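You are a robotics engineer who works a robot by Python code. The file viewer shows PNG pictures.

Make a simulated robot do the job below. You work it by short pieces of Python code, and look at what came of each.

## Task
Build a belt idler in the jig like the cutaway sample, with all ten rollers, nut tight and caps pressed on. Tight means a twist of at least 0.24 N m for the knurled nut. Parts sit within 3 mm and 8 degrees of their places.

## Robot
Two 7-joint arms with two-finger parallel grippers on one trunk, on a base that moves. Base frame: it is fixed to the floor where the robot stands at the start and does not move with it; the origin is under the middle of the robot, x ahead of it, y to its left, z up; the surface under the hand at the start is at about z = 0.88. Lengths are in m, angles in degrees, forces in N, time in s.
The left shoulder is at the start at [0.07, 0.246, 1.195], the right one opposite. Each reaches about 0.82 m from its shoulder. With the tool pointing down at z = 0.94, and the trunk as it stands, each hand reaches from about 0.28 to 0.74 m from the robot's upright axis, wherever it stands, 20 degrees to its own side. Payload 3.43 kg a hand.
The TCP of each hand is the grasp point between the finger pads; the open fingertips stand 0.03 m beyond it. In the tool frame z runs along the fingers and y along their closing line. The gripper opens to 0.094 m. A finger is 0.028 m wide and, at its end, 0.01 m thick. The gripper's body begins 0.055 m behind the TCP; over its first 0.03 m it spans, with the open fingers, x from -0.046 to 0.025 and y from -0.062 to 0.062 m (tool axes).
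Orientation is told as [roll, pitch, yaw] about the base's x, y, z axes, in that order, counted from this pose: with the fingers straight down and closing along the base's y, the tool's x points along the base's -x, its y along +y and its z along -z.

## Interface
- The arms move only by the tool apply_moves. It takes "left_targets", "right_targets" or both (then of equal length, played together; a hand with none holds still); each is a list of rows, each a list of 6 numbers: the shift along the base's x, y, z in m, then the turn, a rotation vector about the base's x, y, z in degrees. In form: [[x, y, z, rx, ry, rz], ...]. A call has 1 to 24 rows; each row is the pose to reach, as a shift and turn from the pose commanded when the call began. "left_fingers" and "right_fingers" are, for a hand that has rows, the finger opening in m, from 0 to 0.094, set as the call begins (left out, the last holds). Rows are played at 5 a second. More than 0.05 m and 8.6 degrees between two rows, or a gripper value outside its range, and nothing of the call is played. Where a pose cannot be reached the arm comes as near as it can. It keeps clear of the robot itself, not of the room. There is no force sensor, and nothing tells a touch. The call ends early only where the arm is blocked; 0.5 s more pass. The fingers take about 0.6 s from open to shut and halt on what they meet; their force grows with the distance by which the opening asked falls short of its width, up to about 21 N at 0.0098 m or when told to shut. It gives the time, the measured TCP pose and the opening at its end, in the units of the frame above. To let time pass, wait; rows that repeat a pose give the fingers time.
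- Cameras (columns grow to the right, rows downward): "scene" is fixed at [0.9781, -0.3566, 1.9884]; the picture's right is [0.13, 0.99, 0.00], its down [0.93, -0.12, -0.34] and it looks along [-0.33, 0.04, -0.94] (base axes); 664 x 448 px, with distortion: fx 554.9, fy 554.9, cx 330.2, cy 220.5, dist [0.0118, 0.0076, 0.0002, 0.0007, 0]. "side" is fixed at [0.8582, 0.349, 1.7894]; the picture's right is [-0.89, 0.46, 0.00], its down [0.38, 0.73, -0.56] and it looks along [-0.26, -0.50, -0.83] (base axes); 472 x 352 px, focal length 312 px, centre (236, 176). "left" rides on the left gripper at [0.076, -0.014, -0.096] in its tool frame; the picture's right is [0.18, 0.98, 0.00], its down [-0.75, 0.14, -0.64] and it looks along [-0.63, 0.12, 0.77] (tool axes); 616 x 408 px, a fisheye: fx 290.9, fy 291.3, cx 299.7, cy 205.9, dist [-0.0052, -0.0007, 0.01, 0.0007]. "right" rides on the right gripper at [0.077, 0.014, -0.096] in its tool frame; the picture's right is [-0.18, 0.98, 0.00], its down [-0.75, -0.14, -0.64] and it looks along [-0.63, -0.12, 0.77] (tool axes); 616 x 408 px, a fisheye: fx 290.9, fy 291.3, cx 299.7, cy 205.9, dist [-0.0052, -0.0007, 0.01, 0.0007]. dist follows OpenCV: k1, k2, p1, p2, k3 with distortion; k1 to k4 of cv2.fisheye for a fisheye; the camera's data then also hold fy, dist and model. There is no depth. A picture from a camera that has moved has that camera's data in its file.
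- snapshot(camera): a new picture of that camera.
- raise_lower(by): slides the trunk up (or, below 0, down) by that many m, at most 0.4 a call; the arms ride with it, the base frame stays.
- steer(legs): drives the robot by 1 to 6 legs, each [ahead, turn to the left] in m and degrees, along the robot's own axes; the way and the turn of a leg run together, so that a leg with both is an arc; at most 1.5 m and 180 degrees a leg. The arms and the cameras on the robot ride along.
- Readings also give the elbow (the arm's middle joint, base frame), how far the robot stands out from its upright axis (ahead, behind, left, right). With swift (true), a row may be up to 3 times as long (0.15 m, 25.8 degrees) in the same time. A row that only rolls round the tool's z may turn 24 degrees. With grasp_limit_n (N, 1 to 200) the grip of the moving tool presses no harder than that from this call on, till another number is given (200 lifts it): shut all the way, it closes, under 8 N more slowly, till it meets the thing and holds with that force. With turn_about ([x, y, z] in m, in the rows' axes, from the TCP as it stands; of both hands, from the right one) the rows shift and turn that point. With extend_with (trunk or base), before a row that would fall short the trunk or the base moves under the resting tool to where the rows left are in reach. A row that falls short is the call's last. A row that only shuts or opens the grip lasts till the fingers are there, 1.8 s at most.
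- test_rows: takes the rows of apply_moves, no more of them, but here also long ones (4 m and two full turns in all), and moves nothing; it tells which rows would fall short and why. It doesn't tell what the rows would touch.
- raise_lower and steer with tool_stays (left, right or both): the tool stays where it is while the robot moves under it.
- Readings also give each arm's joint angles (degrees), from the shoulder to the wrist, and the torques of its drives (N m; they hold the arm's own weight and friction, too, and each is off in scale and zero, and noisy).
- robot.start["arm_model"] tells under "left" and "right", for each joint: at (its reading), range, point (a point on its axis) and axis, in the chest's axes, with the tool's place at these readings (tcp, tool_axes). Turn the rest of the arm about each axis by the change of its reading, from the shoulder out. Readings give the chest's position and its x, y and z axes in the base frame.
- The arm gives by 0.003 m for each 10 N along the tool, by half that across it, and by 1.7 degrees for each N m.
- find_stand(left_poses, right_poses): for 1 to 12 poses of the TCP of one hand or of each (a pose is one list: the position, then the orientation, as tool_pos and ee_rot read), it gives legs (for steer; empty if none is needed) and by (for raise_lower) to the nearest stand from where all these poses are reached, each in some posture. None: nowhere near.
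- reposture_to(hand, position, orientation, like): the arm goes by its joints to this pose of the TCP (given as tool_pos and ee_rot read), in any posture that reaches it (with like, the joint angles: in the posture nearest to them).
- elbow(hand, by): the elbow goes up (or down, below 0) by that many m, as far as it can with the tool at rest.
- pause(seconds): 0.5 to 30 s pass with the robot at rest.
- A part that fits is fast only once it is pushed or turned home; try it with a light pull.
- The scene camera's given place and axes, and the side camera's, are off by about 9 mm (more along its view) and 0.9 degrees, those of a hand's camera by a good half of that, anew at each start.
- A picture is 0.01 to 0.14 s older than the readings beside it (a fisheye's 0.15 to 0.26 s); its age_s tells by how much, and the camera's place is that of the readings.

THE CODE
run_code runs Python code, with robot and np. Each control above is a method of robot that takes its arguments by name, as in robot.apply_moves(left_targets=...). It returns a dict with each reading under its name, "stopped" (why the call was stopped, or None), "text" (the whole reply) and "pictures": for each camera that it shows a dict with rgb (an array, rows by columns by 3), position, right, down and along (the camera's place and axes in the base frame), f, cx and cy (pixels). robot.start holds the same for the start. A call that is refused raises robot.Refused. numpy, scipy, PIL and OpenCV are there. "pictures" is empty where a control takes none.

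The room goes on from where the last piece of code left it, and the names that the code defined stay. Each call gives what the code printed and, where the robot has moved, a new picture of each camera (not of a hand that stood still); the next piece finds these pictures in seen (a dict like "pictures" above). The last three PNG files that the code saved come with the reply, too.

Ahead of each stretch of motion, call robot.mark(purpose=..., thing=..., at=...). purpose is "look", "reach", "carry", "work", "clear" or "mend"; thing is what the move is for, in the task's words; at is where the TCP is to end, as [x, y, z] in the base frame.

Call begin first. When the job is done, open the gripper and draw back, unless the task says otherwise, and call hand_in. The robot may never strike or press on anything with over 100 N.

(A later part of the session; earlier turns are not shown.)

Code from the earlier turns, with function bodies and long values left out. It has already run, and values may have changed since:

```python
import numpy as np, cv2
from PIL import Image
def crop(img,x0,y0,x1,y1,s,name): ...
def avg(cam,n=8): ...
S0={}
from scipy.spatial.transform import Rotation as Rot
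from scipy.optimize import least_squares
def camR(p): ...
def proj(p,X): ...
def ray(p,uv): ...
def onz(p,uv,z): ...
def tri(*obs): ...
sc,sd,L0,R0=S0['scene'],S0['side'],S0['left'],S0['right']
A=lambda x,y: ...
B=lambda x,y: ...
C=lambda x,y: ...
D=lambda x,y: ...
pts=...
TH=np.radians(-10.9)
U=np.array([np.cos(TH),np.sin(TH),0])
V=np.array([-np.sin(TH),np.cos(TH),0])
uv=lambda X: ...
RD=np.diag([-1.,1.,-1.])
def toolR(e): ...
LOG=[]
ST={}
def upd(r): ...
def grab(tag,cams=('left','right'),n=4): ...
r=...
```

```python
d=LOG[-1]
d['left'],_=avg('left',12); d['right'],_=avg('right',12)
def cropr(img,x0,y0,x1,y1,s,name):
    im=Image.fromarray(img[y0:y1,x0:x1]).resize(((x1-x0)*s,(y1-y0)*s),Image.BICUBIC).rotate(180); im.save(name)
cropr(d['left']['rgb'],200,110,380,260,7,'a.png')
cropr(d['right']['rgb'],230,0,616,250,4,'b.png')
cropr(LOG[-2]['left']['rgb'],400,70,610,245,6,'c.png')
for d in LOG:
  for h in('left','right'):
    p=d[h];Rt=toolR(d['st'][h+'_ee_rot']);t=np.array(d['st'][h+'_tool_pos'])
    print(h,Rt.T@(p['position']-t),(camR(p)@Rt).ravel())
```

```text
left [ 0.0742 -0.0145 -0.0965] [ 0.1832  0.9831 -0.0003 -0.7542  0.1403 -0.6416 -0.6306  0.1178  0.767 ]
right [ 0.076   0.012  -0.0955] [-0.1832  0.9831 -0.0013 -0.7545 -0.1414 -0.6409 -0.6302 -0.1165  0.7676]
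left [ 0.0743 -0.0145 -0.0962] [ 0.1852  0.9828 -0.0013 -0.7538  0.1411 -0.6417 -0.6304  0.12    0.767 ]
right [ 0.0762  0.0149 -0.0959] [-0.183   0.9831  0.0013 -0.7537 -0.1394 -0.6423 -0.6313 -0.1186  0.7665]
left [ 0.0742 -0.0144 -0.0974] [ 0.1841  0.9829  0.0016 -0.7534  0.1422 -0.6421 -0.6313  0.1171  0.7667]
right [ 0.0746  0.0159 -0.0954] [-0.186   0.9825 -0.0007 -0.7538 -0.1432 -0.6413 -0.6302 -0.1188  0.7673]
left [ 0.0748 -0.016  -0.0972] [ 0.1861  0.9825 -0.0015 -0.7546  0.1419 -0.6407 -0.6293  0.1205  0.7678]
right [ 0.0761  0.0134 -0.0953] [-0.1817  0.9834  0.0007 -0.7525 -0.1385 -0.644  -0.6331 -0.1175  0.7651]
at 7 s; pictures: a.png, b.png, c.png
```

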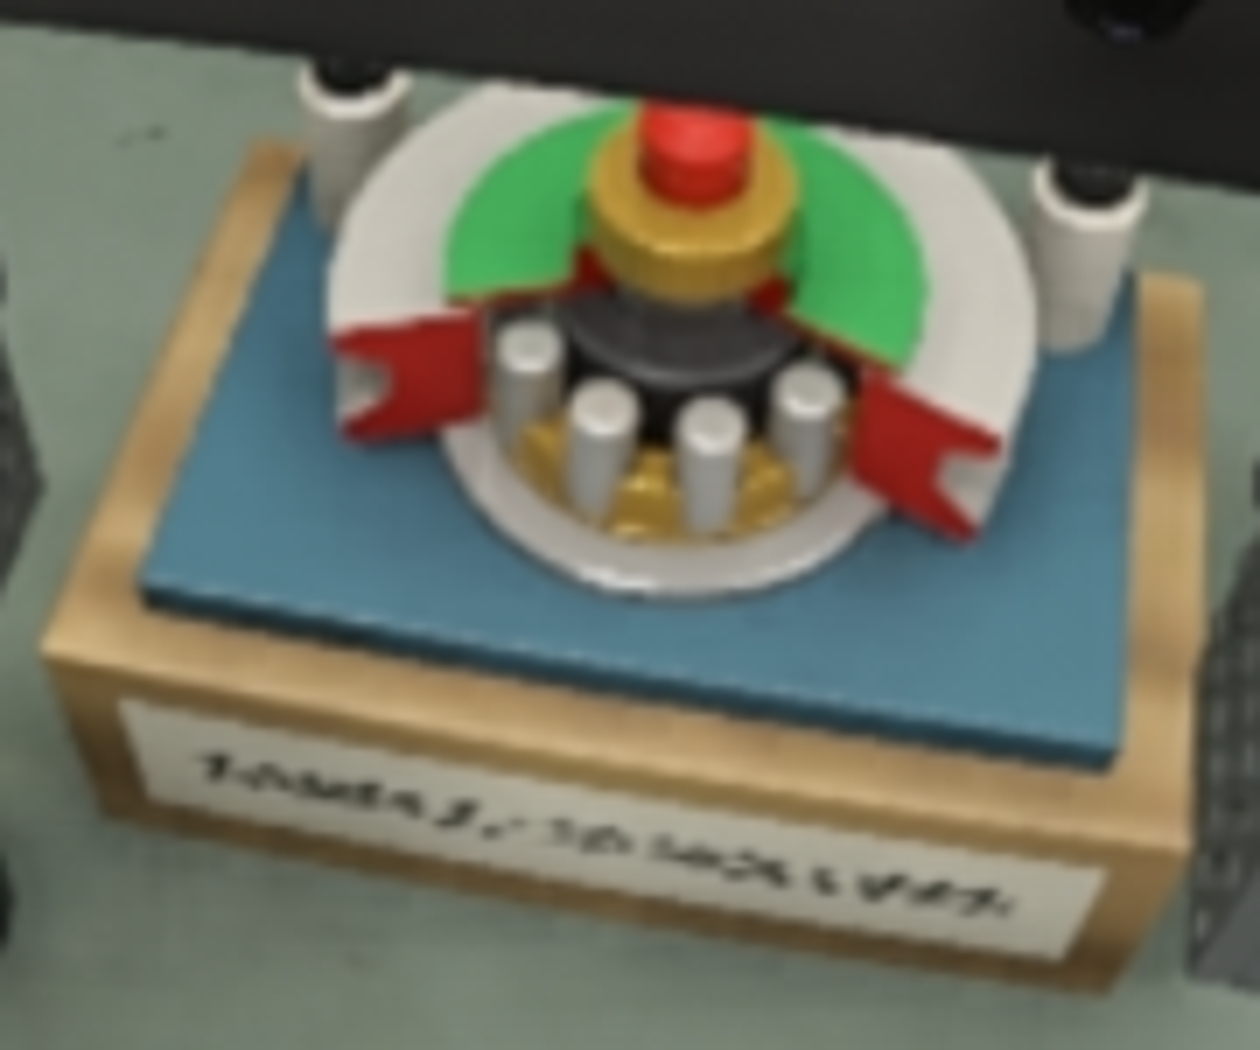

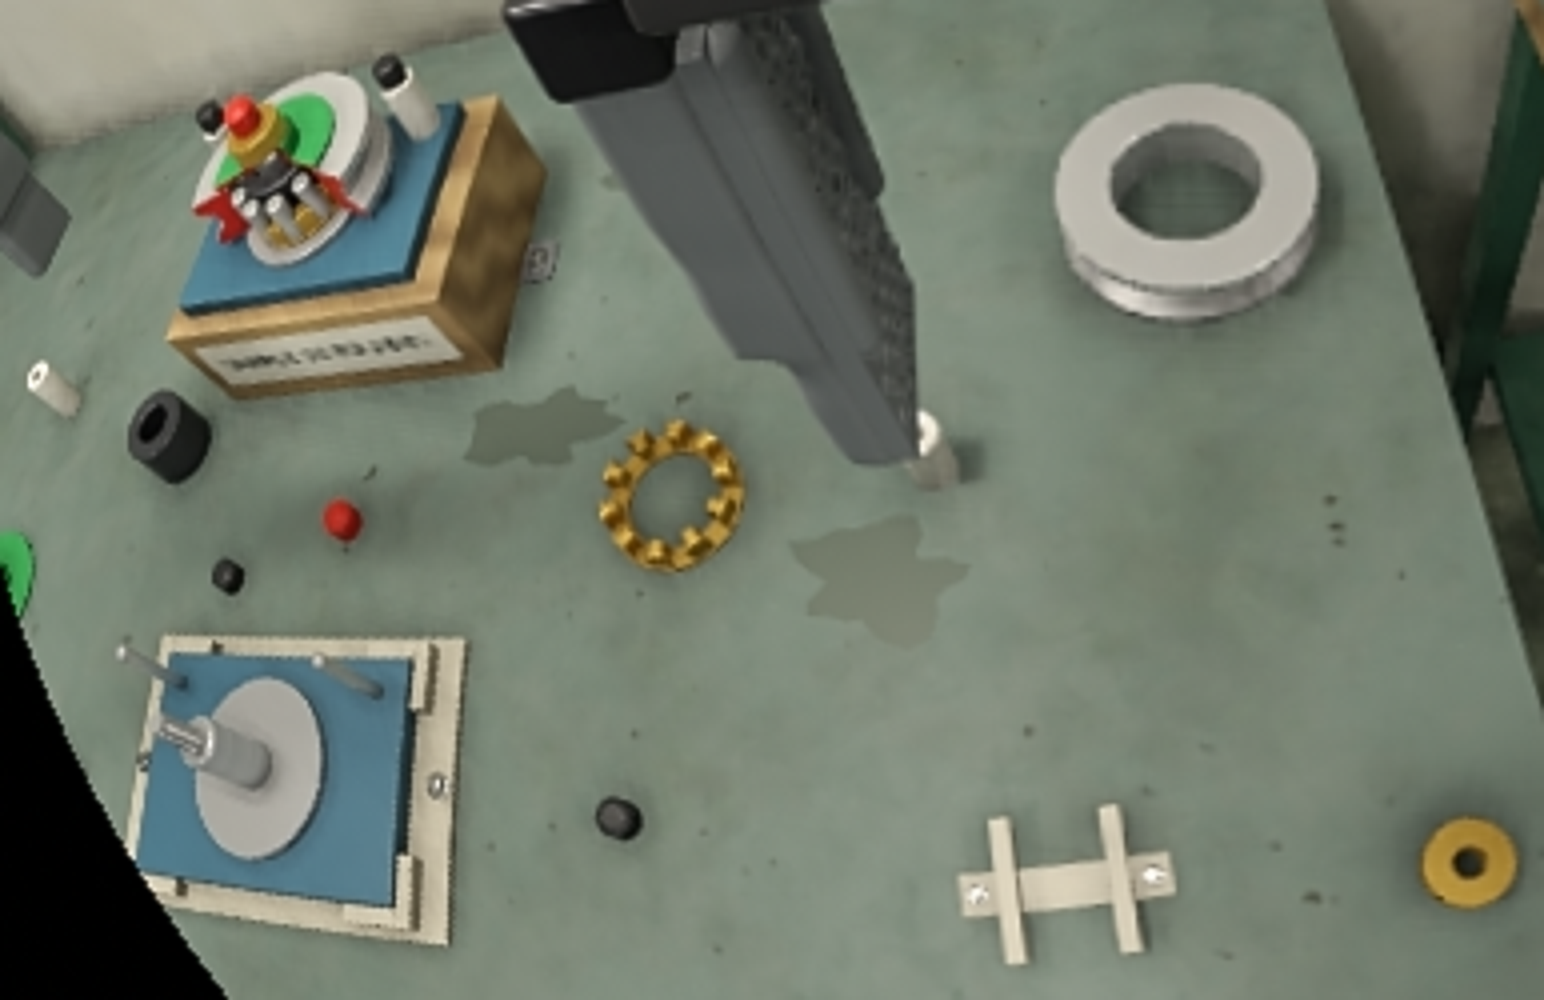

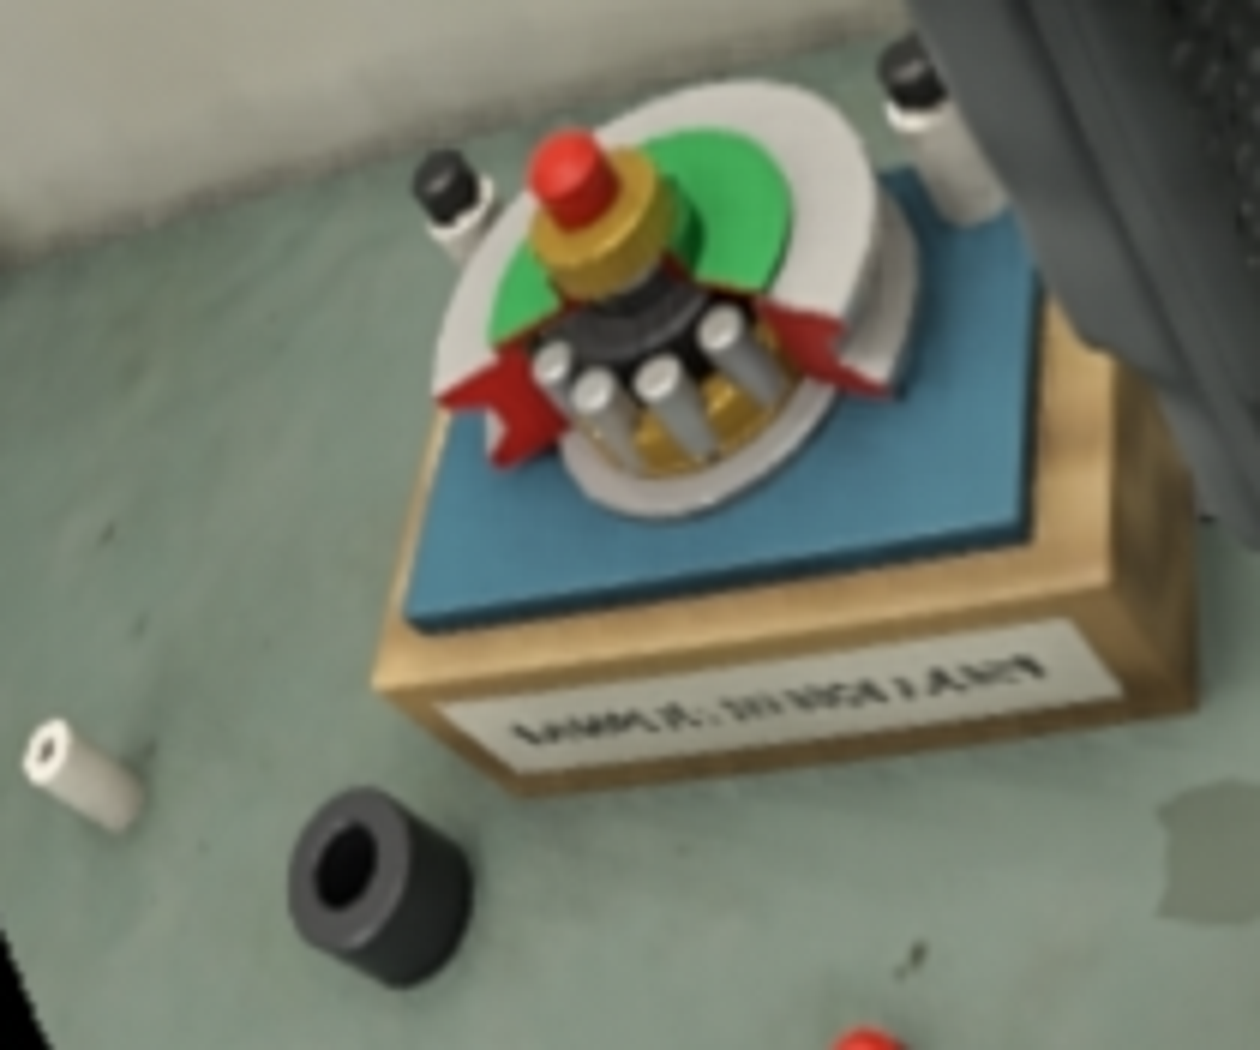

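```python
for d in LOG:
  print(d['tag'],d['left']['position'],d['right']['position'],d['left']['right'],d['left']['along'],d['st']['left_tool_pos'])
from scipy import ndimage as ndi
def specks(p,thr=0.045):
    im=p['rgb'].astype(np.float32); g=im.mean(2)
    bg=cv2.medianBlur(p['rgb'],15).astype(np.float32); bgg=bg.mean(2)
    green=(bg[...,1]>bg[...,0]+4)&(bg[...,1]>bg[...,2]+2)&(bgg>70)&(bg[...,1]<bg[...,0]+32)
    dd=(bgg-cv2.GaussianBlur(g,(0,0),0.8))/np.maximum(bgg,1)
    mx=(dd==ndi.maximum_filter(dd,7))&(dd>thr)&green
    out=[]
    H,W=g.shape; yy,xx=np.mgrid[-8:9,-8:9]; rr=np.hypot(xx,yy)
    for y,x in zip(*np.nonzero(mx)):
        if not(9<x<W-10 and 9<y<H-10): continue
        w=dd[y-8:y+9,x-8:x+9]
        lab,_=ndi.label(w>0.4*dd[y,x]); m=lab==lab[8,8]
        if rr[m].max()>5.5: continue
        ring=(rr>rr[m].max()+1.5)&(rr<rr[m].max()+3.5)
        if np.abs(w[ring]).max()>max(0.035,0.3*dd[y,x]): continue
        ww=np.where(m,w-0.4*dd[y,x],0); out.append((x+(ww*xx).sum()/ww.sum(),y+(ww*yy).sum()/ww.sum(),dd[y,x]))
    return np.array(out).reshape(-1,3)
def ontable(X):
    q=uv(X); return (q[:,0]>0.53)&(q[:,0]<1.15)&(q[:,1]>-0.63)&(q[:,1]<0.55)
import matplotlib; matplotlib.use('Agg'); import matplotlib.pyplot as plt
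plt.figure(figsize=(14,8))
for i,d in enumerate(LOG):
    for c in('left','right','scene','side'):
        if c in d and (i==0 or c in('left','right')):
            s=specks(d[c]); X=onz(d[c],s[:,:2],0.883); ok=ontable(X)&(ray(d[c],s[:,:2])[:,2]<-0.3); d[c]['sp']=s[ok]
            print(i,c,ok.sum()); plt.plot(X[ok,1],-X[ok,0],{'left':'+','right':'x','scene':'o','side':'s'}[c],mfc='none',label=f'{i}{c}')
plt.legend();plt.axis('equal');plt.tight_layout();plt.savefig('a.png');plt.close()
```

```text
start [0.4691 0.0421 1.2636] [ 0.3233 -0.4049  1.3417] [-0.1832  0.9831  0.    ] [ 0.6319  0.1178 -0.7659] [0.5435, 0.0566, 1.1672]
drive0 [ 0.4049 -0.2385  1.2628] [ 0.0273 -0.5156  1.342 ] [0.4231 0.9062 0.001 ] [ 0.583  -0.2712 -0.7659] [0.4738, -0.2702, 1.1667]
drive1 [ 0.6435 -0.4105  1.2625] [ 0.2657 -0.6877  1.3419] [ 0.4257  0.9049 -0.0016] [ 0.5805 -0.2743 -0.7667] [0.7121, -0.4422, 1.1651]
drive2 [ 0.7049 -0.2168  1.2633] [ 0.4793 -0.6293  1.3419] [0.0013 1.     0.0012] [ 0.642   0.0002 -0.7667] [0.7815, -0.2151, 1.1662]
Traceback (most recent call last):
  File "code8", line 24, in <module>
    import matplotlib; matplotlib.use('Agg'); import matplotlib.pyplot as plt
    ^^^^^^^^^^^^^^^^^
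ModuleNotFoundError: No module named 'matplotlib'
at 7 s; pictures: none, as the robot has not moved
```

```python
can=np.full((700,1300,3),255,np.uint8)
cols=[(255,0,0),(0,160,0),(0,0,255),(200,0,200),(0,180,180),(200,140,0),(0,0,0),(120,120,120),(120,0,0),(0,0,120)]
n=0
for i,d in enumerate(LOG):
    for c in('left','right','scene','side'):
        if c in d and (i==0 or c in('left','right')):
            s=specks(d[c]); X=onz(d[c],s[:,:2],0.883); ok=ontable(X)&(ray(d[c],s[:,:2])[:,2]<-0.3); d[c]['sp']=s[ok]
            print(i,c,ok.sum(),cols[n])
            for q in uv(X[ok]):
                cv2.drawMarker(can,(int((q[1]+0.68)*1000),int((q[0]-0.5)*1000)),cols[n],{'left':0,'right':1,'scene':3,'side':4}[c],9,1)
            n+=1
Image.fromarray(can).save('a.png')
```

```text
0 left 15 (255, 0, 0)
0 right 24 (0, 160, 0)
0 scene 49 (0, 0, 255)
0 side 26 (200, 0, 200)
1 left 15 (0, 180, 180)
1 right 7 (200, 140, 0)
2 left 29 (0, 0, 0)
2 right 17 (120, 120, 120)
3 left 23 (120, 0, 0)
3 right 22 (0, 0, 120)
at 7 s; pictures: a.png
```

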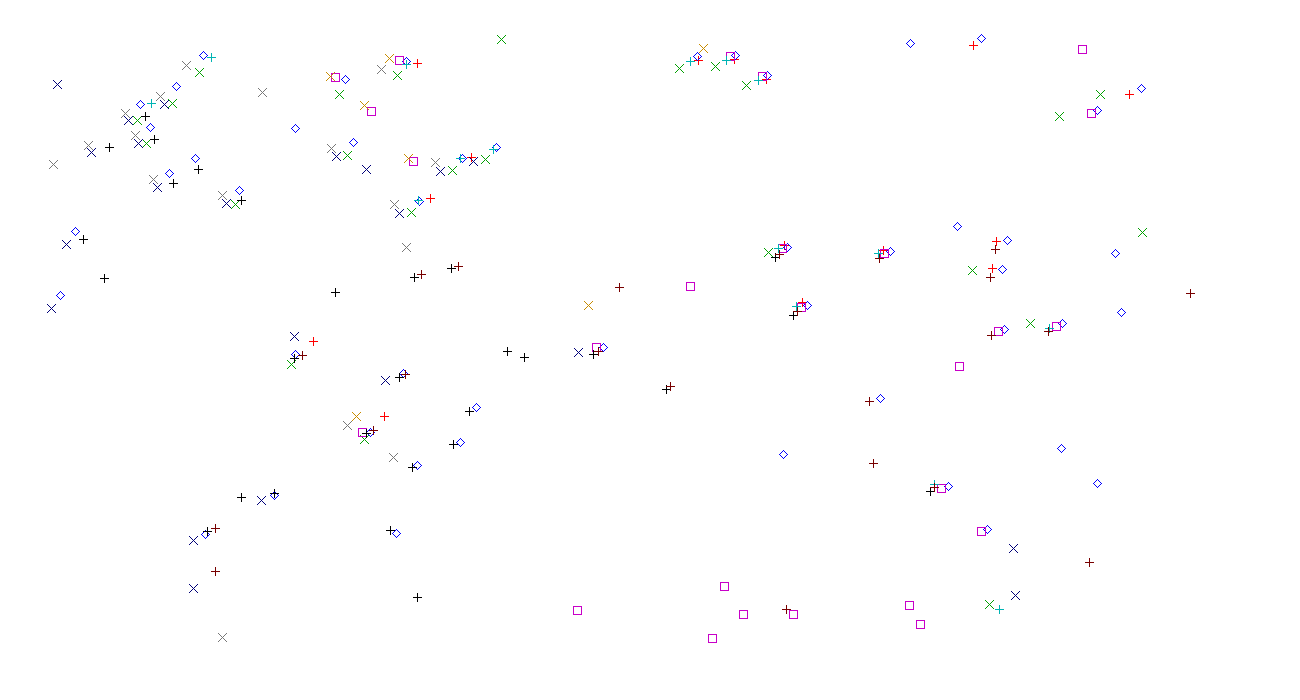

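```python
from scipy.spatial import cKDTree
from scipy.sparse import lil_matrix
def rv(v): return Rot.from_rotvec(v).as_matrix()
MG={}
def fit_given():
    for h in('left','right'):
        ts=[];Rs=[]
        for d in LOG:
            if h in d:
                p=d[h];Rt=toolR(d['st'][h+'_ee_rot']);t=np.array(d['st'][h+'_tool_pos'])
                ts.append(Rt.T@(p['position']-t));Rs.append(Rt.T@camR(p).T)
        MG[h]=(np.mean(ts,0),Rot.from_matrix(Rs).mean().as_matrix())
fit_given()
def toolpose(d,h):
    p=d[h];Rt=toolR(d['st'][h+'_ee_rot']);t=np.array(d['st'][h+'_tool_pos'])
    R2=Rot.from_matrix(camR(p).T@MG[h][1].T).as_matrix(); Rm=Rot.from_matrix([Rt,R2]).mean().as_matrix()
    t2=p['position']-Rm@MG[h][0]
    return (t+t2)/2,Rm
NOM={'left':(np.array([0.076,-0.014,-0.096]),MG['left'][1].copy()),'right':(np.array([0.077,0.014,-0.096]),MG['right'][1].copy())}
CAL={'left':np.zeros(6),'right':np.zeros(6),'scene':np.zeros(6),'side':np.zeros(6),'z':0.883}
def mk(p,pos,Rc):
    q=dict(p); q['position']=pos; q['right'],q['down'],q['along']=Rc.T; return q
def toolp(d,c,dv=None):
    if 'T' not in d[c]: d[c]['T']=toolpose(d,c)
    t,Rt=d[c]['T']
    if dv is None: dv=d[c].get('dv',np.zeros(6))
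    return t+dv[:3],rv(dv[3:])@Rt
def cam(d,c,cal=None,dv=None):
    p=d[c]; cal=CAL[c] if cal is None else cal
    if c in('scene','side'):
        p0=S0[c]; return mk(p,p0['position']+cal[:3],rv(cal[3:])@Rot.from_matrix(camR(p0).T).as_matrix())
    t,Rt=toolp(d,c,dv)
    return mk(p,t+Rt@(NOM[c][0]+cal[:3]),Rt@rv(cal[3:])@NOM[c][1])
def views():
    return [(d,c) for i,d in enumerate(LOG) for c in('left','right','scene','side') if c in d and 'sp' in d[c] and len(d[c]['sp'])>=3]
def assoc(tol):
    Xs=[];ids=[]
    for vi,(d,c) in enumerate(views()):
        p=cam(d,c);X=onz(p,d[c]['sp'][:,:2],CAL['z'])[:,:2]+d[c].get('sh',0)
        Xs+=list(X);ids+=[(vi,j) for j in range(len(X))]
    Xs=np.array(Xs)
    from scipy.cluster.hierarchy import linkage,fcluster
    lab=fcluster(linkage(Xs,'average'),tol,'distance')
    tr=[]
    for l in np.unique(lab):
        m=np.nonzero(lab==l)[0]; vs=[ids[i][0] for i in m]
        m=[i for i in m if vs.count(ids[i][0])==1]
        if len(m)>=2: tr.append((Xs[m].mean(0),[ids[i] for i in m]))
    return tr
EXTRA=[]
def BA(tr,verbose=True):
    global LM
    Vs=views(); names=['left','right','scene','side']; nv=len(Vs); nl=len(tr)
    x0=np.r_[np.concatenate([CAL[k] for k in names]),CAL['z'],np.concatenate([d[c].get('dv',np.zeros(6)) for d,c in Vs]),np.concatenate([t[0] for t in tr])]
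    ob=[[] for _ in Vs]
    for li,t in enumerate(tr):
        for vi,j in t[1]: ob[vi].append((li,j))
    ob=[np.array(o,int).reshape(-1,2) for o in ob]
    sig=np.r_[([0.004]*3+[np.radians(.5)]*3)*2,([0.009]*3+[np.radians(.9)]*3)*2,0.01,([0.0005]*3+[0.0009]*3)*nv]
    mu=np.zeros(len(sig));mu[24]=0.882
    o0=25+6*nv
    def f(x):
        L=np.c_[x[o0:].reshape(-1,2),np.full(nl,x[24])]; out=[]
        for vi,(d,c) in enumerate(Vs):
            k=names.index(c);p=cam(d,c,x[6*k:6*k+6],x[25+6*vi:31+6*vi])
            if len(ob[vi]):
                e=(proj(p,L[ob[vi][:,0]])-d[c]['sp'][ob[vi][:,1],:2])/0.3
                n=np.linalg.norm(e,axis=1)+1e-9; e=e*(np.sqrt(4*np.log1p(n*n/4))/n)[:,None]
                out.append(e.ravel())
        out.append((x[:o0]-mu)/sig)
        for g in EXTRA: out.append(g(x))
        return np.concatenate(out)
    m=len(f(x0)); S=lil_matrix((m,len(x0)),dtype=int); r0=0
    for vi,(d,c) in enumerate(Vs):
        k=names.index(c)
        for li,j in ob[vi]:
            S[r0:r0+2,6*k:6*k+6]=1;S[r0:r0+2,24]=1;S[r0:r0+2,25+6*vi:31+6*vi]=1;S[r0:r0+2,o0+2*li:o0+2*li+2]=1;r0+=2
    nobs=r0
    for i in range(o0): S[r0+i,i]=1
    S[r0+o0:,:25]=1
    from scipy.optimize._numdiff import approx_derivative,group_columns
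    S=S.tocsr(); G=group_columns(S)
    jac=lambda x:approx_derivative(f,x,method='2-point',abs_step=1e-7,sparsity=(S,G)).toarray()
    s=least_squares(f,x0,jac=jac,x_scale=1e-3,max_nfev=40)
    x=s.x; cov=np.linalg.inv(s.jac.T@s.jac); sdv=np.sqrt(np.diag(cov))
    for k,nm in enumerate(names): CAL[nm]=x[6*k:6*k+6]
    CAL['z']=x[24]
    for vi,(d,c) in enumerate(Vs):
        if c in('left','right'): d[c]['dv']=x[25+6*vi:31+6*vi]
        d[c]['sh']=0
    LM=np.c_[x[o0:].reshape(-1,2),np.full(nl,x[24])]
    if verbose:
        print('nobs',nobs//2,'lm',nl,'median px',np.median(np.linalg.norm(s.fun[:nobs].reshape(-1,2),axis=1))*0.3,'z',x[24],sdv[24])
        for k,nm in enumerate(names): print(nm,np.round(x[6*k:6*k+3]*1e3,1),np.round(np.degrees(x[6*k+3:6*k+6]),2),'sd',np.round(sdv[6*k:6*k+3]*1e3,1),np.round(np.degrees(sdv[6*k+3:6*k+6]),2))
    return s
ref=onz(sc,sc['sp'][:,:2],0.883)[:,:2]; T=cKDTree(ref)
for d,c in views():
    X=onz(cam(d,c),d[c]['sp'][:,:2],0.883)[:,:2]
    best=max(((np.exp(-(T.query(X+[a,b])[0]/0.005)**2).sum(),a,b) for a in np.arange(-.03,.03,.002) for b in np.arange(-.03,.03,.002)))
    d[c]['sh']=np.array(best[1:]); print(c,np.round(best,3))
for tol in(0.007,0.006,0.004,0.003): s=BA(assoc(tol),tol==0.003)
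```

```text
left [3.431 0.004 0.006]
right [ 8.677 -0.012  0.008]
scene [48.998  0.     0.   ]
side [12.423  0.     0.006]
left [5.213 0.    0.01 ]
right [1.881 0.006 0.014]
left [5.411 0.    0.004]
right [ 5.089 -0.004  0.016]
left [ 6.521 -0.004  0.012]
right [ 6.328 -0.01   0.014]
nobs 184 lm 48 median px 0.11122511306520257 z 0.8718030583715549 0.002631087615293757
left [-1.2  0.9 -2.3] [ 0.44 -0.32 -0.1 ] sd [1.2 1.1 2.5] [0.04 0.07 0.09]
right [ 7.  -1.1 -1.7] [-0.71  0.13  0.45] sd [1.2 1.2 2.5] [0.06 0.08 0.09]
scene [ 6.2 -6.7 -6.4] [-0.08 -0.19 -0.14] sd [3.  2.5 2.9] [0.09 0.14 0.09]
side [ 3.1 -3.2 -6.4] [ 0.25 -0.38  0.09] sd [3.8 3.1 3.3] [0.17 0.2  0.11]
at 7 s; pictures: none, as the robot has not moved
```

```python
def view(p,box,s,curves=(),pts=(),gamma=1.0,rot=False,grid=False):
    x0,y0,x1,y1=[int(round(b)) for b in box]
    M=np.array([[s,0,-(x0-.5)*s-.5],[0,s,-(y0-.5)*s-.5]],float)
    im=cv2.warpAffine(p['rgb'],M,((x1-x0)*s,(y1-y0)*s),flags=cv2.INTER_CUBIC)
    if gamma!=1: im=(255*(im/255.)**gamma).astype(np.uint8)
    tf=lambda q:q@M[:,:2].T+M[:,2]
    cl=[(255,0,255),(0,255,255),(255,60,0),(0,90,255),(255,255,0)]
    for i,c in enumerate(curves):
        col=cl[i%5]
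        if isinstance(c,tuple): c,col=c[0],cl[c[1]]
        cv2.polylines(im,[np.round(tf(proj(p,c))*16).astype(np.int32)],False,col,1,cv2.LINE_AA,4)
    for q in pts: cv2.drawMarker(im,tuple(int(v) for v in np.round(tf(proj(p,q))[0])),(255,0,0),0,9,1)
    if grid:
        for x in range((x0//10+1)*10,x1,10):
            X=int(tf(np.array([x,0.]))[0]); cv2.line(im,(X,0),(X,6),(255,255,0)); cv2.putText(im,str(x),(X-12,18),0,0.35,(255,255,0))
        for y in range((y0//10+1)*10,y1,10):
            Y=int(tf(np.array([0.,y]))[1]); cv2.line(im,(0,Y),(6,Y),(255,255,0)); cv2.putText(im,str(y),(8,Y+4),0,0.35,(255,255,0))
    return im[::-1,::-1].copy() if rot else im
def vat(p,X,r,s,*a,**k):
    c=proj(p,X)[0]; c=np.round(c); return view(p,(c[0]-r,c[1]-r,c[0]+r,c[1]+r),s,*a,**k)
def save(name,*rows):
    rr=[]
    for row in rows:
        row=row if isinstance(row,list) else [row]; H=max(i.shape[0] for i in row)
        rr.append(np.hstack([np.pad(i,((0,H-i.shape[0]),(0,4),(0,0))) for i in row]))
    W=max(i.shape[1] for i in rr); Image.fromarray(np.vstack([np.pad(i,((0,4),(0,W-i.shape[1]),(0,0))) for i in rr])).save(name)
def circ(c,r,z=None,n=73,R=None):
    a=np.linspace(0,2*np.pi,n); c=np.array([c[0],c[1],c[2] if z is None else z]); o=np.c_[r*np.cos(a),r*np.sin(a),0*a]
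    return c+(o if R is None else o@R.T)
def fingers(d,h,gap=None):
    t,Rt=toolp(d,h); g=(d['st'][h+'_finger_gap'] if gap is None else gap)/2; out=[]
    for sgn in(-1,1):
        q=np.array([[.014,g,-.0],[.014,g,.03],[.014,g+.01,.03],[.014,g,.03],[-.014,g,.03],[-.014,g,0]])*[1,sgn,1]
        out.append((t+q@Rt.T,0))
    return out
for h,nm in(('left','a.png'),('right','b.png')):
    d=LOG[1] if h=='left' else LOG[2];p=cam(d,h)
    save(nm,[view(p,(130,100,250,270),6,fingers(d,h),gamma=.6,grid=True),view(p,(360,100,480,270),6,fingers(d,h),gamma=.6,grid=True)])
```

```text
at 7 s; pictures: a.png, b.png
```

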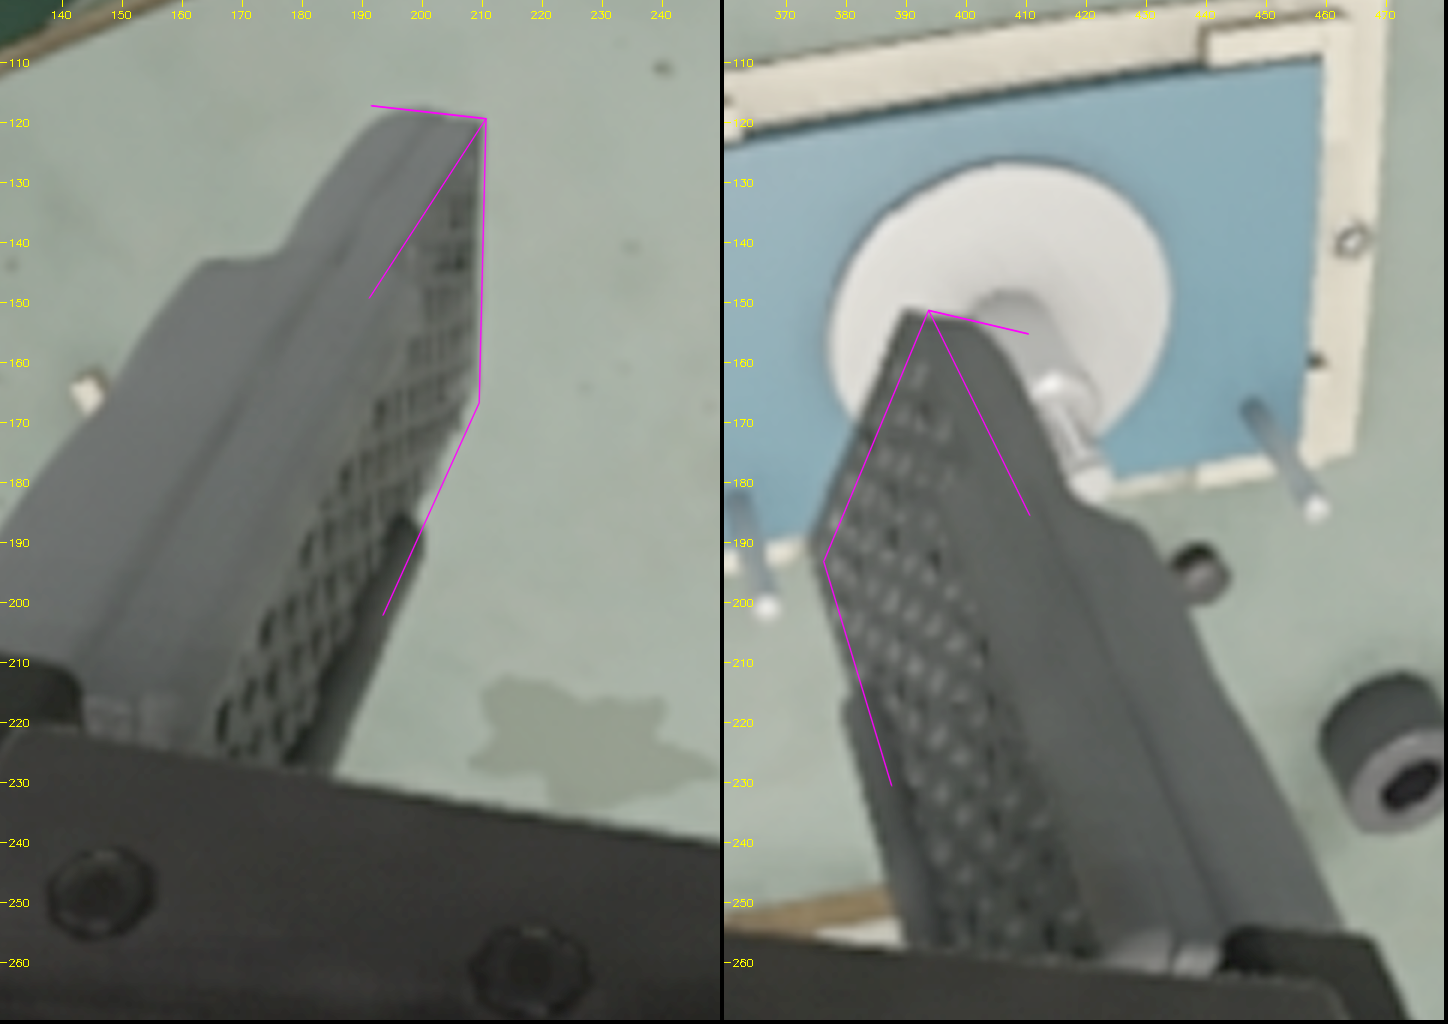

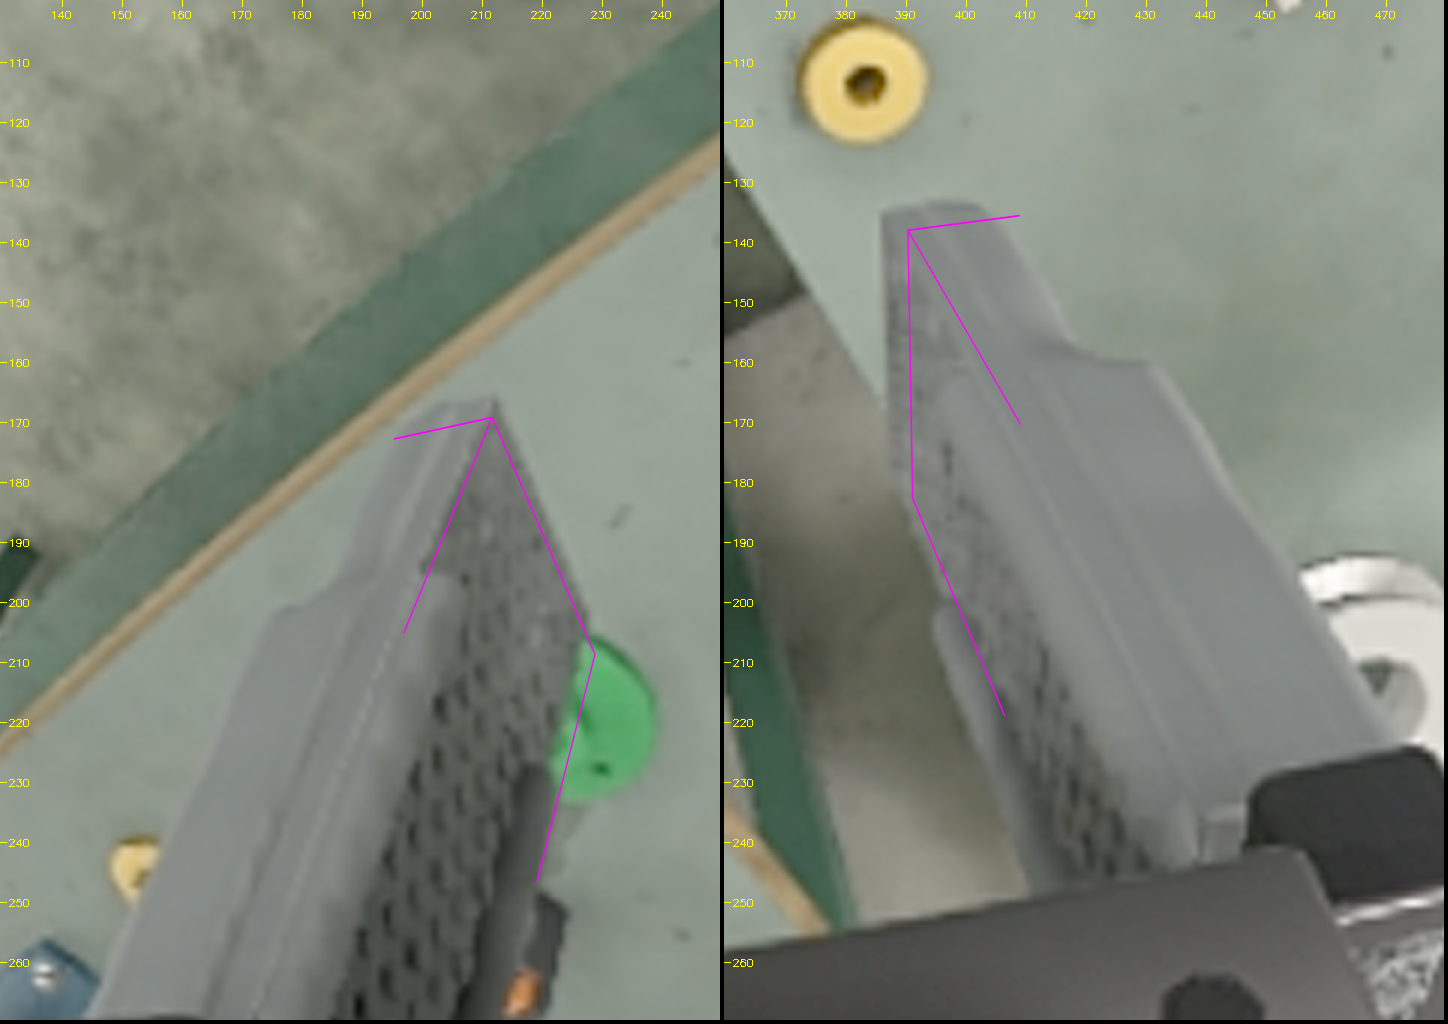

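```python
FO=[('left',0.0937,[(210.2,119.7),(208.5,167),(389.7,151.2),(374,191)]),('right',0.094,[(212.5,166.2),(228.3,205.5),(386,135),(387,181)])]
def toolcam(h,cal=None):
    cal=CAL[h] if cal is None else cal
    return mk(S0[h],NOM[h][0]+cal[:3],rv(cal[3:])@NOM[h][1])
def fing_res(x):
    out=[]
    for h,g,px in FO:
        k=['left','right'].index(h); p=toolcam(h,x[6*k:6*k+6])
        q=np.array([[.014,-g/2,.03],[-.014,-g/2,.03],[.014,g/2,.03],[-.014,g/2,.03]])
        out.append(((proj(p,q)-px)/1.0).ravel())
    return np.concatenate(out)
EXTRA[:]=[fing_res]
for tol in(0.004,0.003): s=BA(assoc(tol),tol==0.003)
print(s.fun[-16:])
d0=LOG[0];sc,sd,L0c,R0c=[cam(d0,c) for c in('scene','side','left','right')]
rep={id(S0['scene']):sc,id(S0['side']):sd,id(S0['left']):L0c}
PT={}
for k,o in pts.items():
    X,e=tri(*[(rep[id(p)],u) for p,u in o]); PT[k]=X; print(k,X,np.round(X[2]-CAL['z'],4),e)
```

```text
nobs 184 lm 48 median px 0.1117554215401013 z 0.8748787388460116 0.00081200936537223
left [ 0.2  1.6 -4.9] [ 0.45 -0.36 -0.16] sd [0.4 0.3 0.6] [0.04 0.07 0.06]
right [ 7.2 -0.1 -5. ] [-0.68  0.17  0.39] sd [0.5 0.3 0.6] [0.05 0.07 0.06]
scene [ 5.4 -4.8 -4.2] [-0.09 -0.18 -0.07] sd [2.7 1.9 1.3] [0.09 0.14 0.06]
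side [ 1.4 -2.5 -4. ] [ 0.25 -0.38  0.15] sd [3.6 2.7 2.3] [0.17 0.2  0.08]
[ 0.1238 -0.2571  0.6776 -1.1052  0.428  -0.421  -0.8445  1.0131 -1.1381  0.3975 -0.2092  0.1393  0.5605  0.924   0.6979 -0.9419]
shaft top [ 0.6623 -0.1805  0.9645] 0.0896 [array([0. , 0.1]), array([ 0. , -0.1]), array([ 0.1, -0. ])]
pinR top [ 0.6887 -0.2611  0.9371] 0.0622 [array([0.2, 0.2]), array([-0. , -0.2]), array([ 0.2, -0.2])]
pinL top [ 0.7171 -0.1157  0.938 ] 0.0631 [array([0. , 0.1]), array([ 0.1, -0. ])]
red [ 0.7967 -0.2264  0.8842] 0.0093 [array([-0.2,  0.1]), array([0.3, 0.3]), array([-0.6,  0.3])]
blackL [ 0.7827 -0.136   0.8852] 0.0104 [array([0. , 0.2]), array([ 0.1, -0.1])]
blackR [ 0.6092 -0.3827  0.883 ] 0.0081 [array([-0.2,  0.2]), array([0.3, 0.2]), array([-0.5,  0.3])]
ring top [ 0.8831 -0.0757  0.9094] 0.0346 [array([0., 0.]), array([ 0., -0.])]
cover top [0.8199 0.113  0.8859] 0.011 [array([-0.6,  0. ]), array([0.3, 0.3]), array([-0.2,  0.5])]
sleeveL top [0.9558 0.0655 0.9137] 0.0388 [array([-0., -0.]), array([-0.,  0.])]
sleeveR top [ 0.7324 -0.5635  0.9118] 0.0369 [array([0.1, 0.3]), array([ 0.1, -0.1])]
nut [ 0.4856 -0.7105  0.8853] 0.0105 [array([0.1, 0.4]), array([ 0.2, -0.1])]
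cage [ 0.7569 -0.4338  0.8802] 0.0053 [array([-0.3, -0.1]), array([ 0.1, -0. ]), array([0.2, 0.2])]
pulley top [ 0.8264 -0.7204  0.9047] 0.0298 [array([-0. , -0.1]), array([-0.,  0.])]
sample cap [ 0.9562 -0.2387  1.0332] 0.1583 [array([-0.1, -0.3]), array([-0.1,  0.1])]
jig screwR [ 0.6409 -0.2866  0.8809] 0.006 [array([-0.3, -0. ]), array([ 0.2, -0. ]), array([0.2, 0.4])]
jig screwL [ 0.6837 -0.0742  0.8806] 0.0057 [array([0.1, 0.2]), array([ 0.1, -0.1])]
tray screwR [0.647  0.0029 0.8811] 0.0063 [array([-0.1,  0.1]), array([0.3, 0.1]), array([-0.3,  0.3])]
tray screwL [0.6841 0.1876 0.8807] 0.0058 [array([-0.1,  0.1]), array([0.2, 0. ]), array([-0.2,  0.2])]
roller00 [0.6318 0.0331 0.9015] 0.0266 [array([0.3, 0.7]), array([ 0.3, -0.3]), array([ 0.1, -0.1])]
roller14 [0.6992 0.1582 0.902 ] 0.0271 [array([-0.3,  0.4]), array([ 0.3, -0.1]), array([0.3, 0.3])]
H [ 0.5359 -0.5641  0.8772] 0.0023 [array([0.1, 0.3]), array([ 0.1, -0.1])]
at 7 s; pictures: none, as the robot has not moved
```

```python
ZT=0.875
def feat_pts(kind,c,r,z0,z1,o,n=48):
    # returns points and tangents of visible edges of an upright cylinder as seen from o
    a0=np.arctan2(o[1]-c[1],o[0]-c[0]); D=np.hypot(o[0]-c[0],o[1]-c[1]); w=np.arccos(min(r/D,1.)) if D>r else 0.
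    if kind=='full': a=a0+np.linspace(0,2*np.pi,n,endpoint=False)
    elif kind=='near': a=a0+np.linspace(-1,1,n//2)*w*0.9
    elif kind=='far': a=a0+np.pi+np.linspace(-1,1,n//2)*(np.pi-w)*0.85
    elif kind=='side':
        zz=np.linspace(z0,z1,n//4); P=np.array([[c[0]+r*np.cos(a0+s*w),c[1]+r*np.sin(a0+s*w),z] for s in(-1,1) for z in zz]); return P,np.tile([0,0,1.],(len(P),1))
    else: a=a0+np.radians(np.linspace(kind[0],kind[1],n//2))
    return np.c_[c[0]+r*np.cos(a),c[1]+r*np.sin(a),np.full(len(a),z0)],np.c_[-np.sin(a),np.cos(a),0*a]
def edge_search(p,P,Tn,w):
    q=proj(p,P); t=proj(p,P+Tn*1e-4)-q; t/=np.linalg.norm(t,axis=1)[:,None]; n=np.c_[-t[:,1],t[:,0]]
    s=np.arange(-w-1,w+1.01,0.125); im=p['rgb'].astype(np.float32)
    g=0
    for o in(-.7,0,.7):
        S=q[:,None]+n[:,None]*s[None,:,None]+o*t[:,None]
        g=g+np.stack([ndi.map_coordinates(im[...,k],[S[...,1],S[...,0]],order=1,mode='nearest') for k in range(3)],-1)/3
    G=np.linalg.norm(ndi.gaussian_filter1d(g,4,axis=1,order=1),axis=2)*8
    G=G[:,8:-8]; s=s[8:-8]
    loc=(G>=np.roll(G,1,1))&(G>=np.roll(G,-1,1)); loc[:,0]=loc[:,-1]=False
    Gs=np.where(loc,G*np.exp(-(s/w)**2*0.7),0); i=Gs.argmax(1); st=Gs.max(1)
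    ok=(st>3)&(q[:,0]>3)&(q[:,0]<im.shape[1]-4)&(q[:,1]>3)&(q[:,1]<im.shape[0]-4)
    return q+n*s[i][:,None],n,ok*np.clip(st/12,0,1)
def fit(model,x0,ps,free=None,ws=(3,2,1.5,1.2),name=None,show=None,mask=None):
    # model(x,p) -> list of (P,T)
    x=dict(x0); free=list(x) if free is None else free
    cat=lambda L:(np.vstack([a for a,b in L]),np.vstack([b for a,b in L]))
    for w in ws:
        obs=[]
        for p in ps:
            P,Tn=cat(model(x,p)); e,n,wt=edge_search(p,P,Tn,w)
            if mask is not None: wt=wt*mask(p,P)
            obs.append((e,n,wt))
        def f(v):
            y=dict(x);y.update(zip(free,v))
            return np.concatenate([((proj(p,cat(model(y,p))[0])-e)*n).sum(1)*wt for p,(e,n,wt) in zip(ps,obs)])
        s=least_squares(f,[x[k] for k in free],loss='cauchy',f_scale=max(0.3,w/4),x_scale=1e-3,diff_step=None); x.update(zip(free,s.x))
    if name: print(name,{k:round(float(v),4) for k,v in x.items()},'res',round(float(np.median(np.abs(s.fun[s.fun!=0]))),2))
    return x
def draw(model,x,p,r,s,gamma=.8,c=None):
    L=model(x,p); P=np.vstack([a for a,b in L]); q=proj(p,P); c=np.round((q.min(0)+q.max(0))/2)
    im=view(p,(c[0]-r,c[1]-r,c[0]+r,c[1]+r),s,gamma=gamma)
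    for u in q: cv2.circle(im,tuple(np.round(((u-(c-r-.5))*s-.5)*16).astype(int)),14,(255,0,255),-1,cv2.LINE_AA,4)
    return im[::-1,::-1].copy() if p.get('model')=='fisheye' else im
def tube(x,p):
    o=p['position'];c=(x['x'],x['y']);z0=x.get('z0',ZT);L=[feat_pts('full',c,x['R'],x['z1'],0,o)]
    if 'r' in x: L.append(feat_pts('full',c,x['r'],x['z1'],0,o))
    if np.hypot(o[0]-c[0],o[1]-c[1])>x['R']*1.3:
        L.append(feat_pts('near',c,x['R'],z0,0,o))
        if not x.get('noside'): L.append(feat_pts('side',c,x['R'],z0+.003,x['z1']-.003,o))
    return L
V3L,V3R,V2L,V1L=cam(LOG[3],'left'),cam(LOG[3],'right'),cam(LOG[2],'left'),cam(LOG[1],'left')
pul=fit(tube,dict(x=.8264,y=-.7204,z1=.905,R=.065,r=.0375,noside=1),[sc,sd,V3R,V3L],['x','y','z1','R','r'],name='pulley')
ring=fit(tube,dict(x=.8831,y=-.0757,z1=.909,R=.024,r=.0125),[sc,sd,V2L,V3L,V1L],name='ring')
slL=fit(tube,dict(x=.9558,y=.0655,z1=.914,R=.0105,r=.004),[sc,sd,V3L,V1L],name='sleeveL')
slR=fit(tube,dict(x=.7324,y=-.5635,z1=.914,R=.0105,r=.004),[sc,sd,V3L,V2L,R0c],name='sleeveR')
nut=fit(tube,dict(x=.4856,y=-.7105,z1=.887,R=.019,r=.006),[sc,sd,V3R,R0c,cam(LOG[2],'right')],name='nut')
save('a.png',[draw(tube,pul,p,45,4) for p in[sc,sd,V3R,V3L]],[draw(tube,ring,p,24,7) for p in[sc,V2L,V3L,V1L]],[draw(tube,nut,p,16,10) for p in[sc,sd,V3R,R0c]])
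```

```text
pulley {'x': 0.826, 'y': -0.7207, 'z1': 0.9056, 'R': 0.0649, 'r': 0.0373, 'noside': 1.0} res 0.22
ring {'x': 0.8838, 'y': -0.0755, 'z1': 0.9069, 'R': 0.0241, 'r': 0.0128} res 0.32
sleeveL {'x': 0.9563, 'y': 0.0658, 'z1': 0.9124, 'R': 0.0108, 'r': 0.0039} res 0.16
sleeveR {'x': 0.7323, 'y': -0.5634, 'z1': 0.9119, 'R': 0.0107, 'r': 0.004} res 0.18
nut {'x': 0.4864, 'y': -0.7101, 'z1': 0.8871, 'R': 0.0175, 'r': 0.0062} res 0.19
at 7 s; pictures: a.png
```

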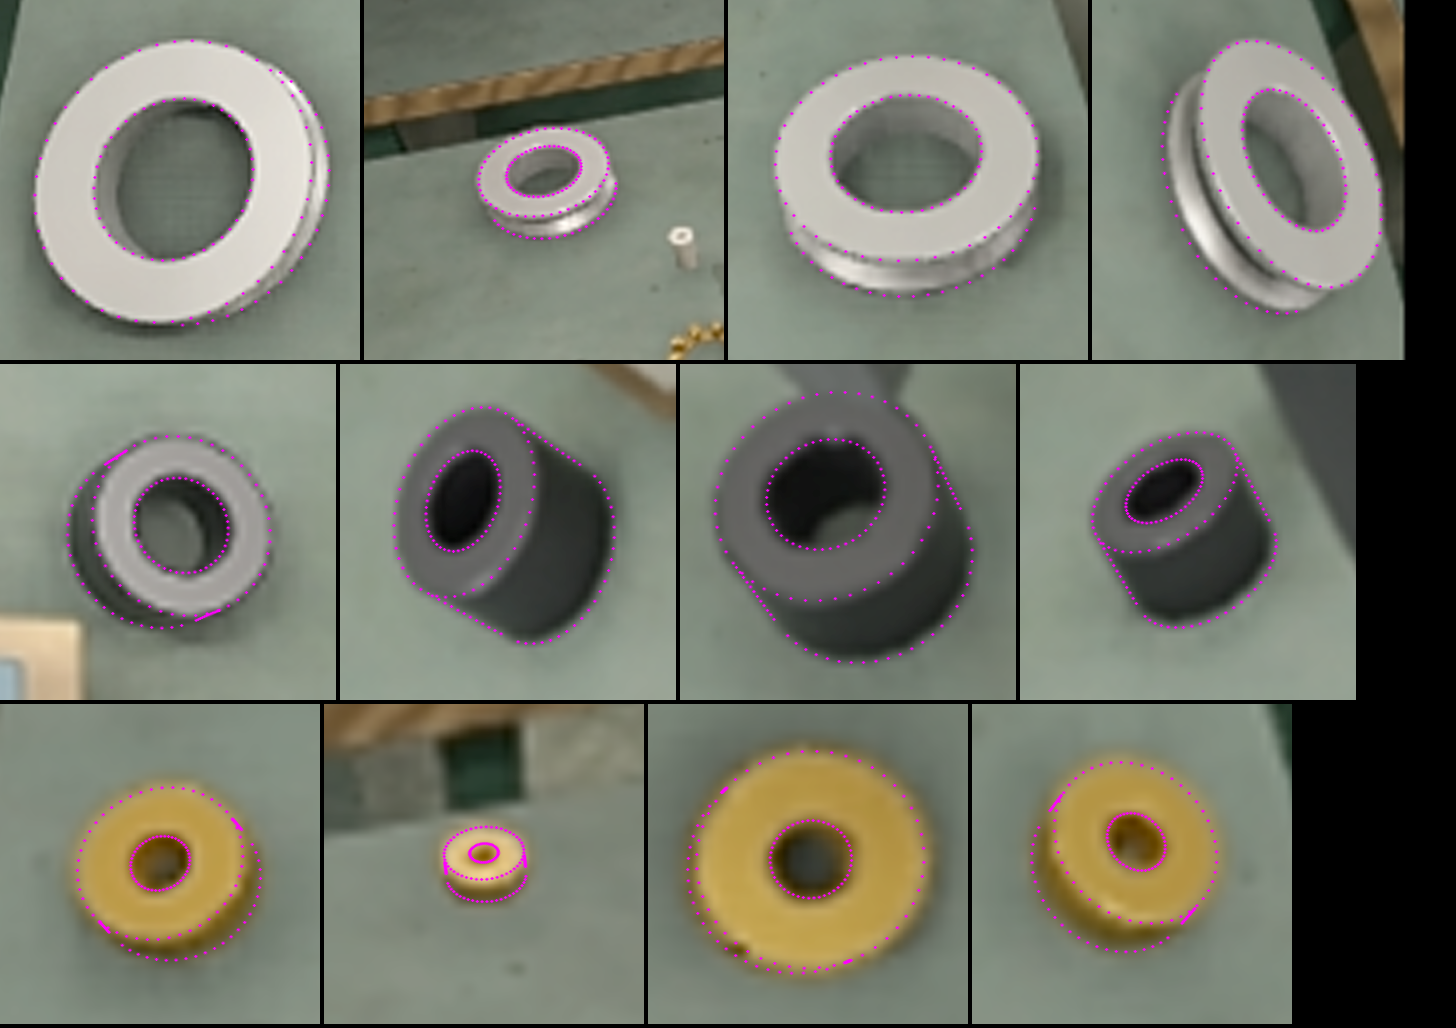

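```python
def shaft(x,p):
    o=p['position'];c=(x['x'],x['y'])
    return [feat_pts('full',c,x['Rf'],x['zf'],0,o,96),feat_pts('near',c,x['R1'],x['zf'],0,o,24),feat_pts('side',c,x['R1'],x['zf']+.003,x['z1']-.003,o),
            feat_pts('near',c,x['R1'],x['z1'],0,o,24),feat_pts('side',c,x['R2'],x['z1']+.012,x['z2']-.003,o),feat_pts('far',c,x['R2'],x['z2'],0,o,20)]
sh=fit(shaft,dict(x=.6623,y=-.1805,Rf=.045,zf=.891,R1=.012,z1=.931,R2=.006,z2=.9645),[sc,sd,L0c,V3R],name='shaft')
def cagem(x,p):
    o=p['position'];c=(x['x'],x['y'])
    return [feat_pts('full',c,x['R'],.877,0,o,96),feat_pts('full',c,x['r'],.877,0,o,96)]
cg=fit(cagem,dict(x=.7569,y=-.4338,R=.0365,r=.0245),[sc,V2L,V3L,V3R],name='cage')
save('a.png',[draw(shaft,sh,p,40,5) for p in[sc,L0c,V3R]],[draw(cagem,cg,p,32,7) for p in[sc,V2L,V3L]])
def smp(x,p):
    o=p['position'];c=(x['x'],x['y']);a0=np.degrees(np.arctan2(o[1]-c[1],o[0]-c[0]))
    rng=lambda a,b:(-10.9+a-a0,-10.9+b-a0)
    return [feat_pts(rng(130,230),c,.045,x['zf'],0,o),feat_pts(rng(-105,105),c,.065,x['zp'],0,o,96),feat_pts(rng(-105,105),c,x['Rc'],x['zc'],0,o,96),feat_pts('near',c,.0175,x['zn'],0,o),feat_pts('far',c,x['Rr'],x['zr'],0,o)]
sm=fit(smp,dict(x=.9562,y=-.2387,zf=.960,zp=.990,Rc=.045,zc=.994,zn=1.015,Rr=.0095,zr=1.033),[sc,sd,V2L,V3R,V3L],name='sample')
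save('b.png',[draw(smp,sm,p,50,5) for p in[sc,V2L,V3R]],[draw(smp,sm,p,r,s) for p,r,s in[(sd,30,8),(V3L,60,6)]])
```

```text
shaft {'x': 0.6623, 'y': -0.18, 'Rf': 0.0458, 'zf': 0.8978, 'R1': 0.0124, 'z1': 0.9397, 'R2': 0.0037, 'z2': 0.9692} res 0.17
cage {'x': 0.7568, 'y': -0.4335, 'R': 0.0364, 'r': 0.0253} res 0.24
sample {'x': 0.9569, 'y': -0.2387, 'zf': 0.9612, 'zp': 0.9952, 'Rc': 0.0443, 'zc': 0.999, 'zn': 1.0203, 'Rr': 0.009, 'zr': 1.0366} res 0.18
at 7 s; pictures: a.png, b.png
```

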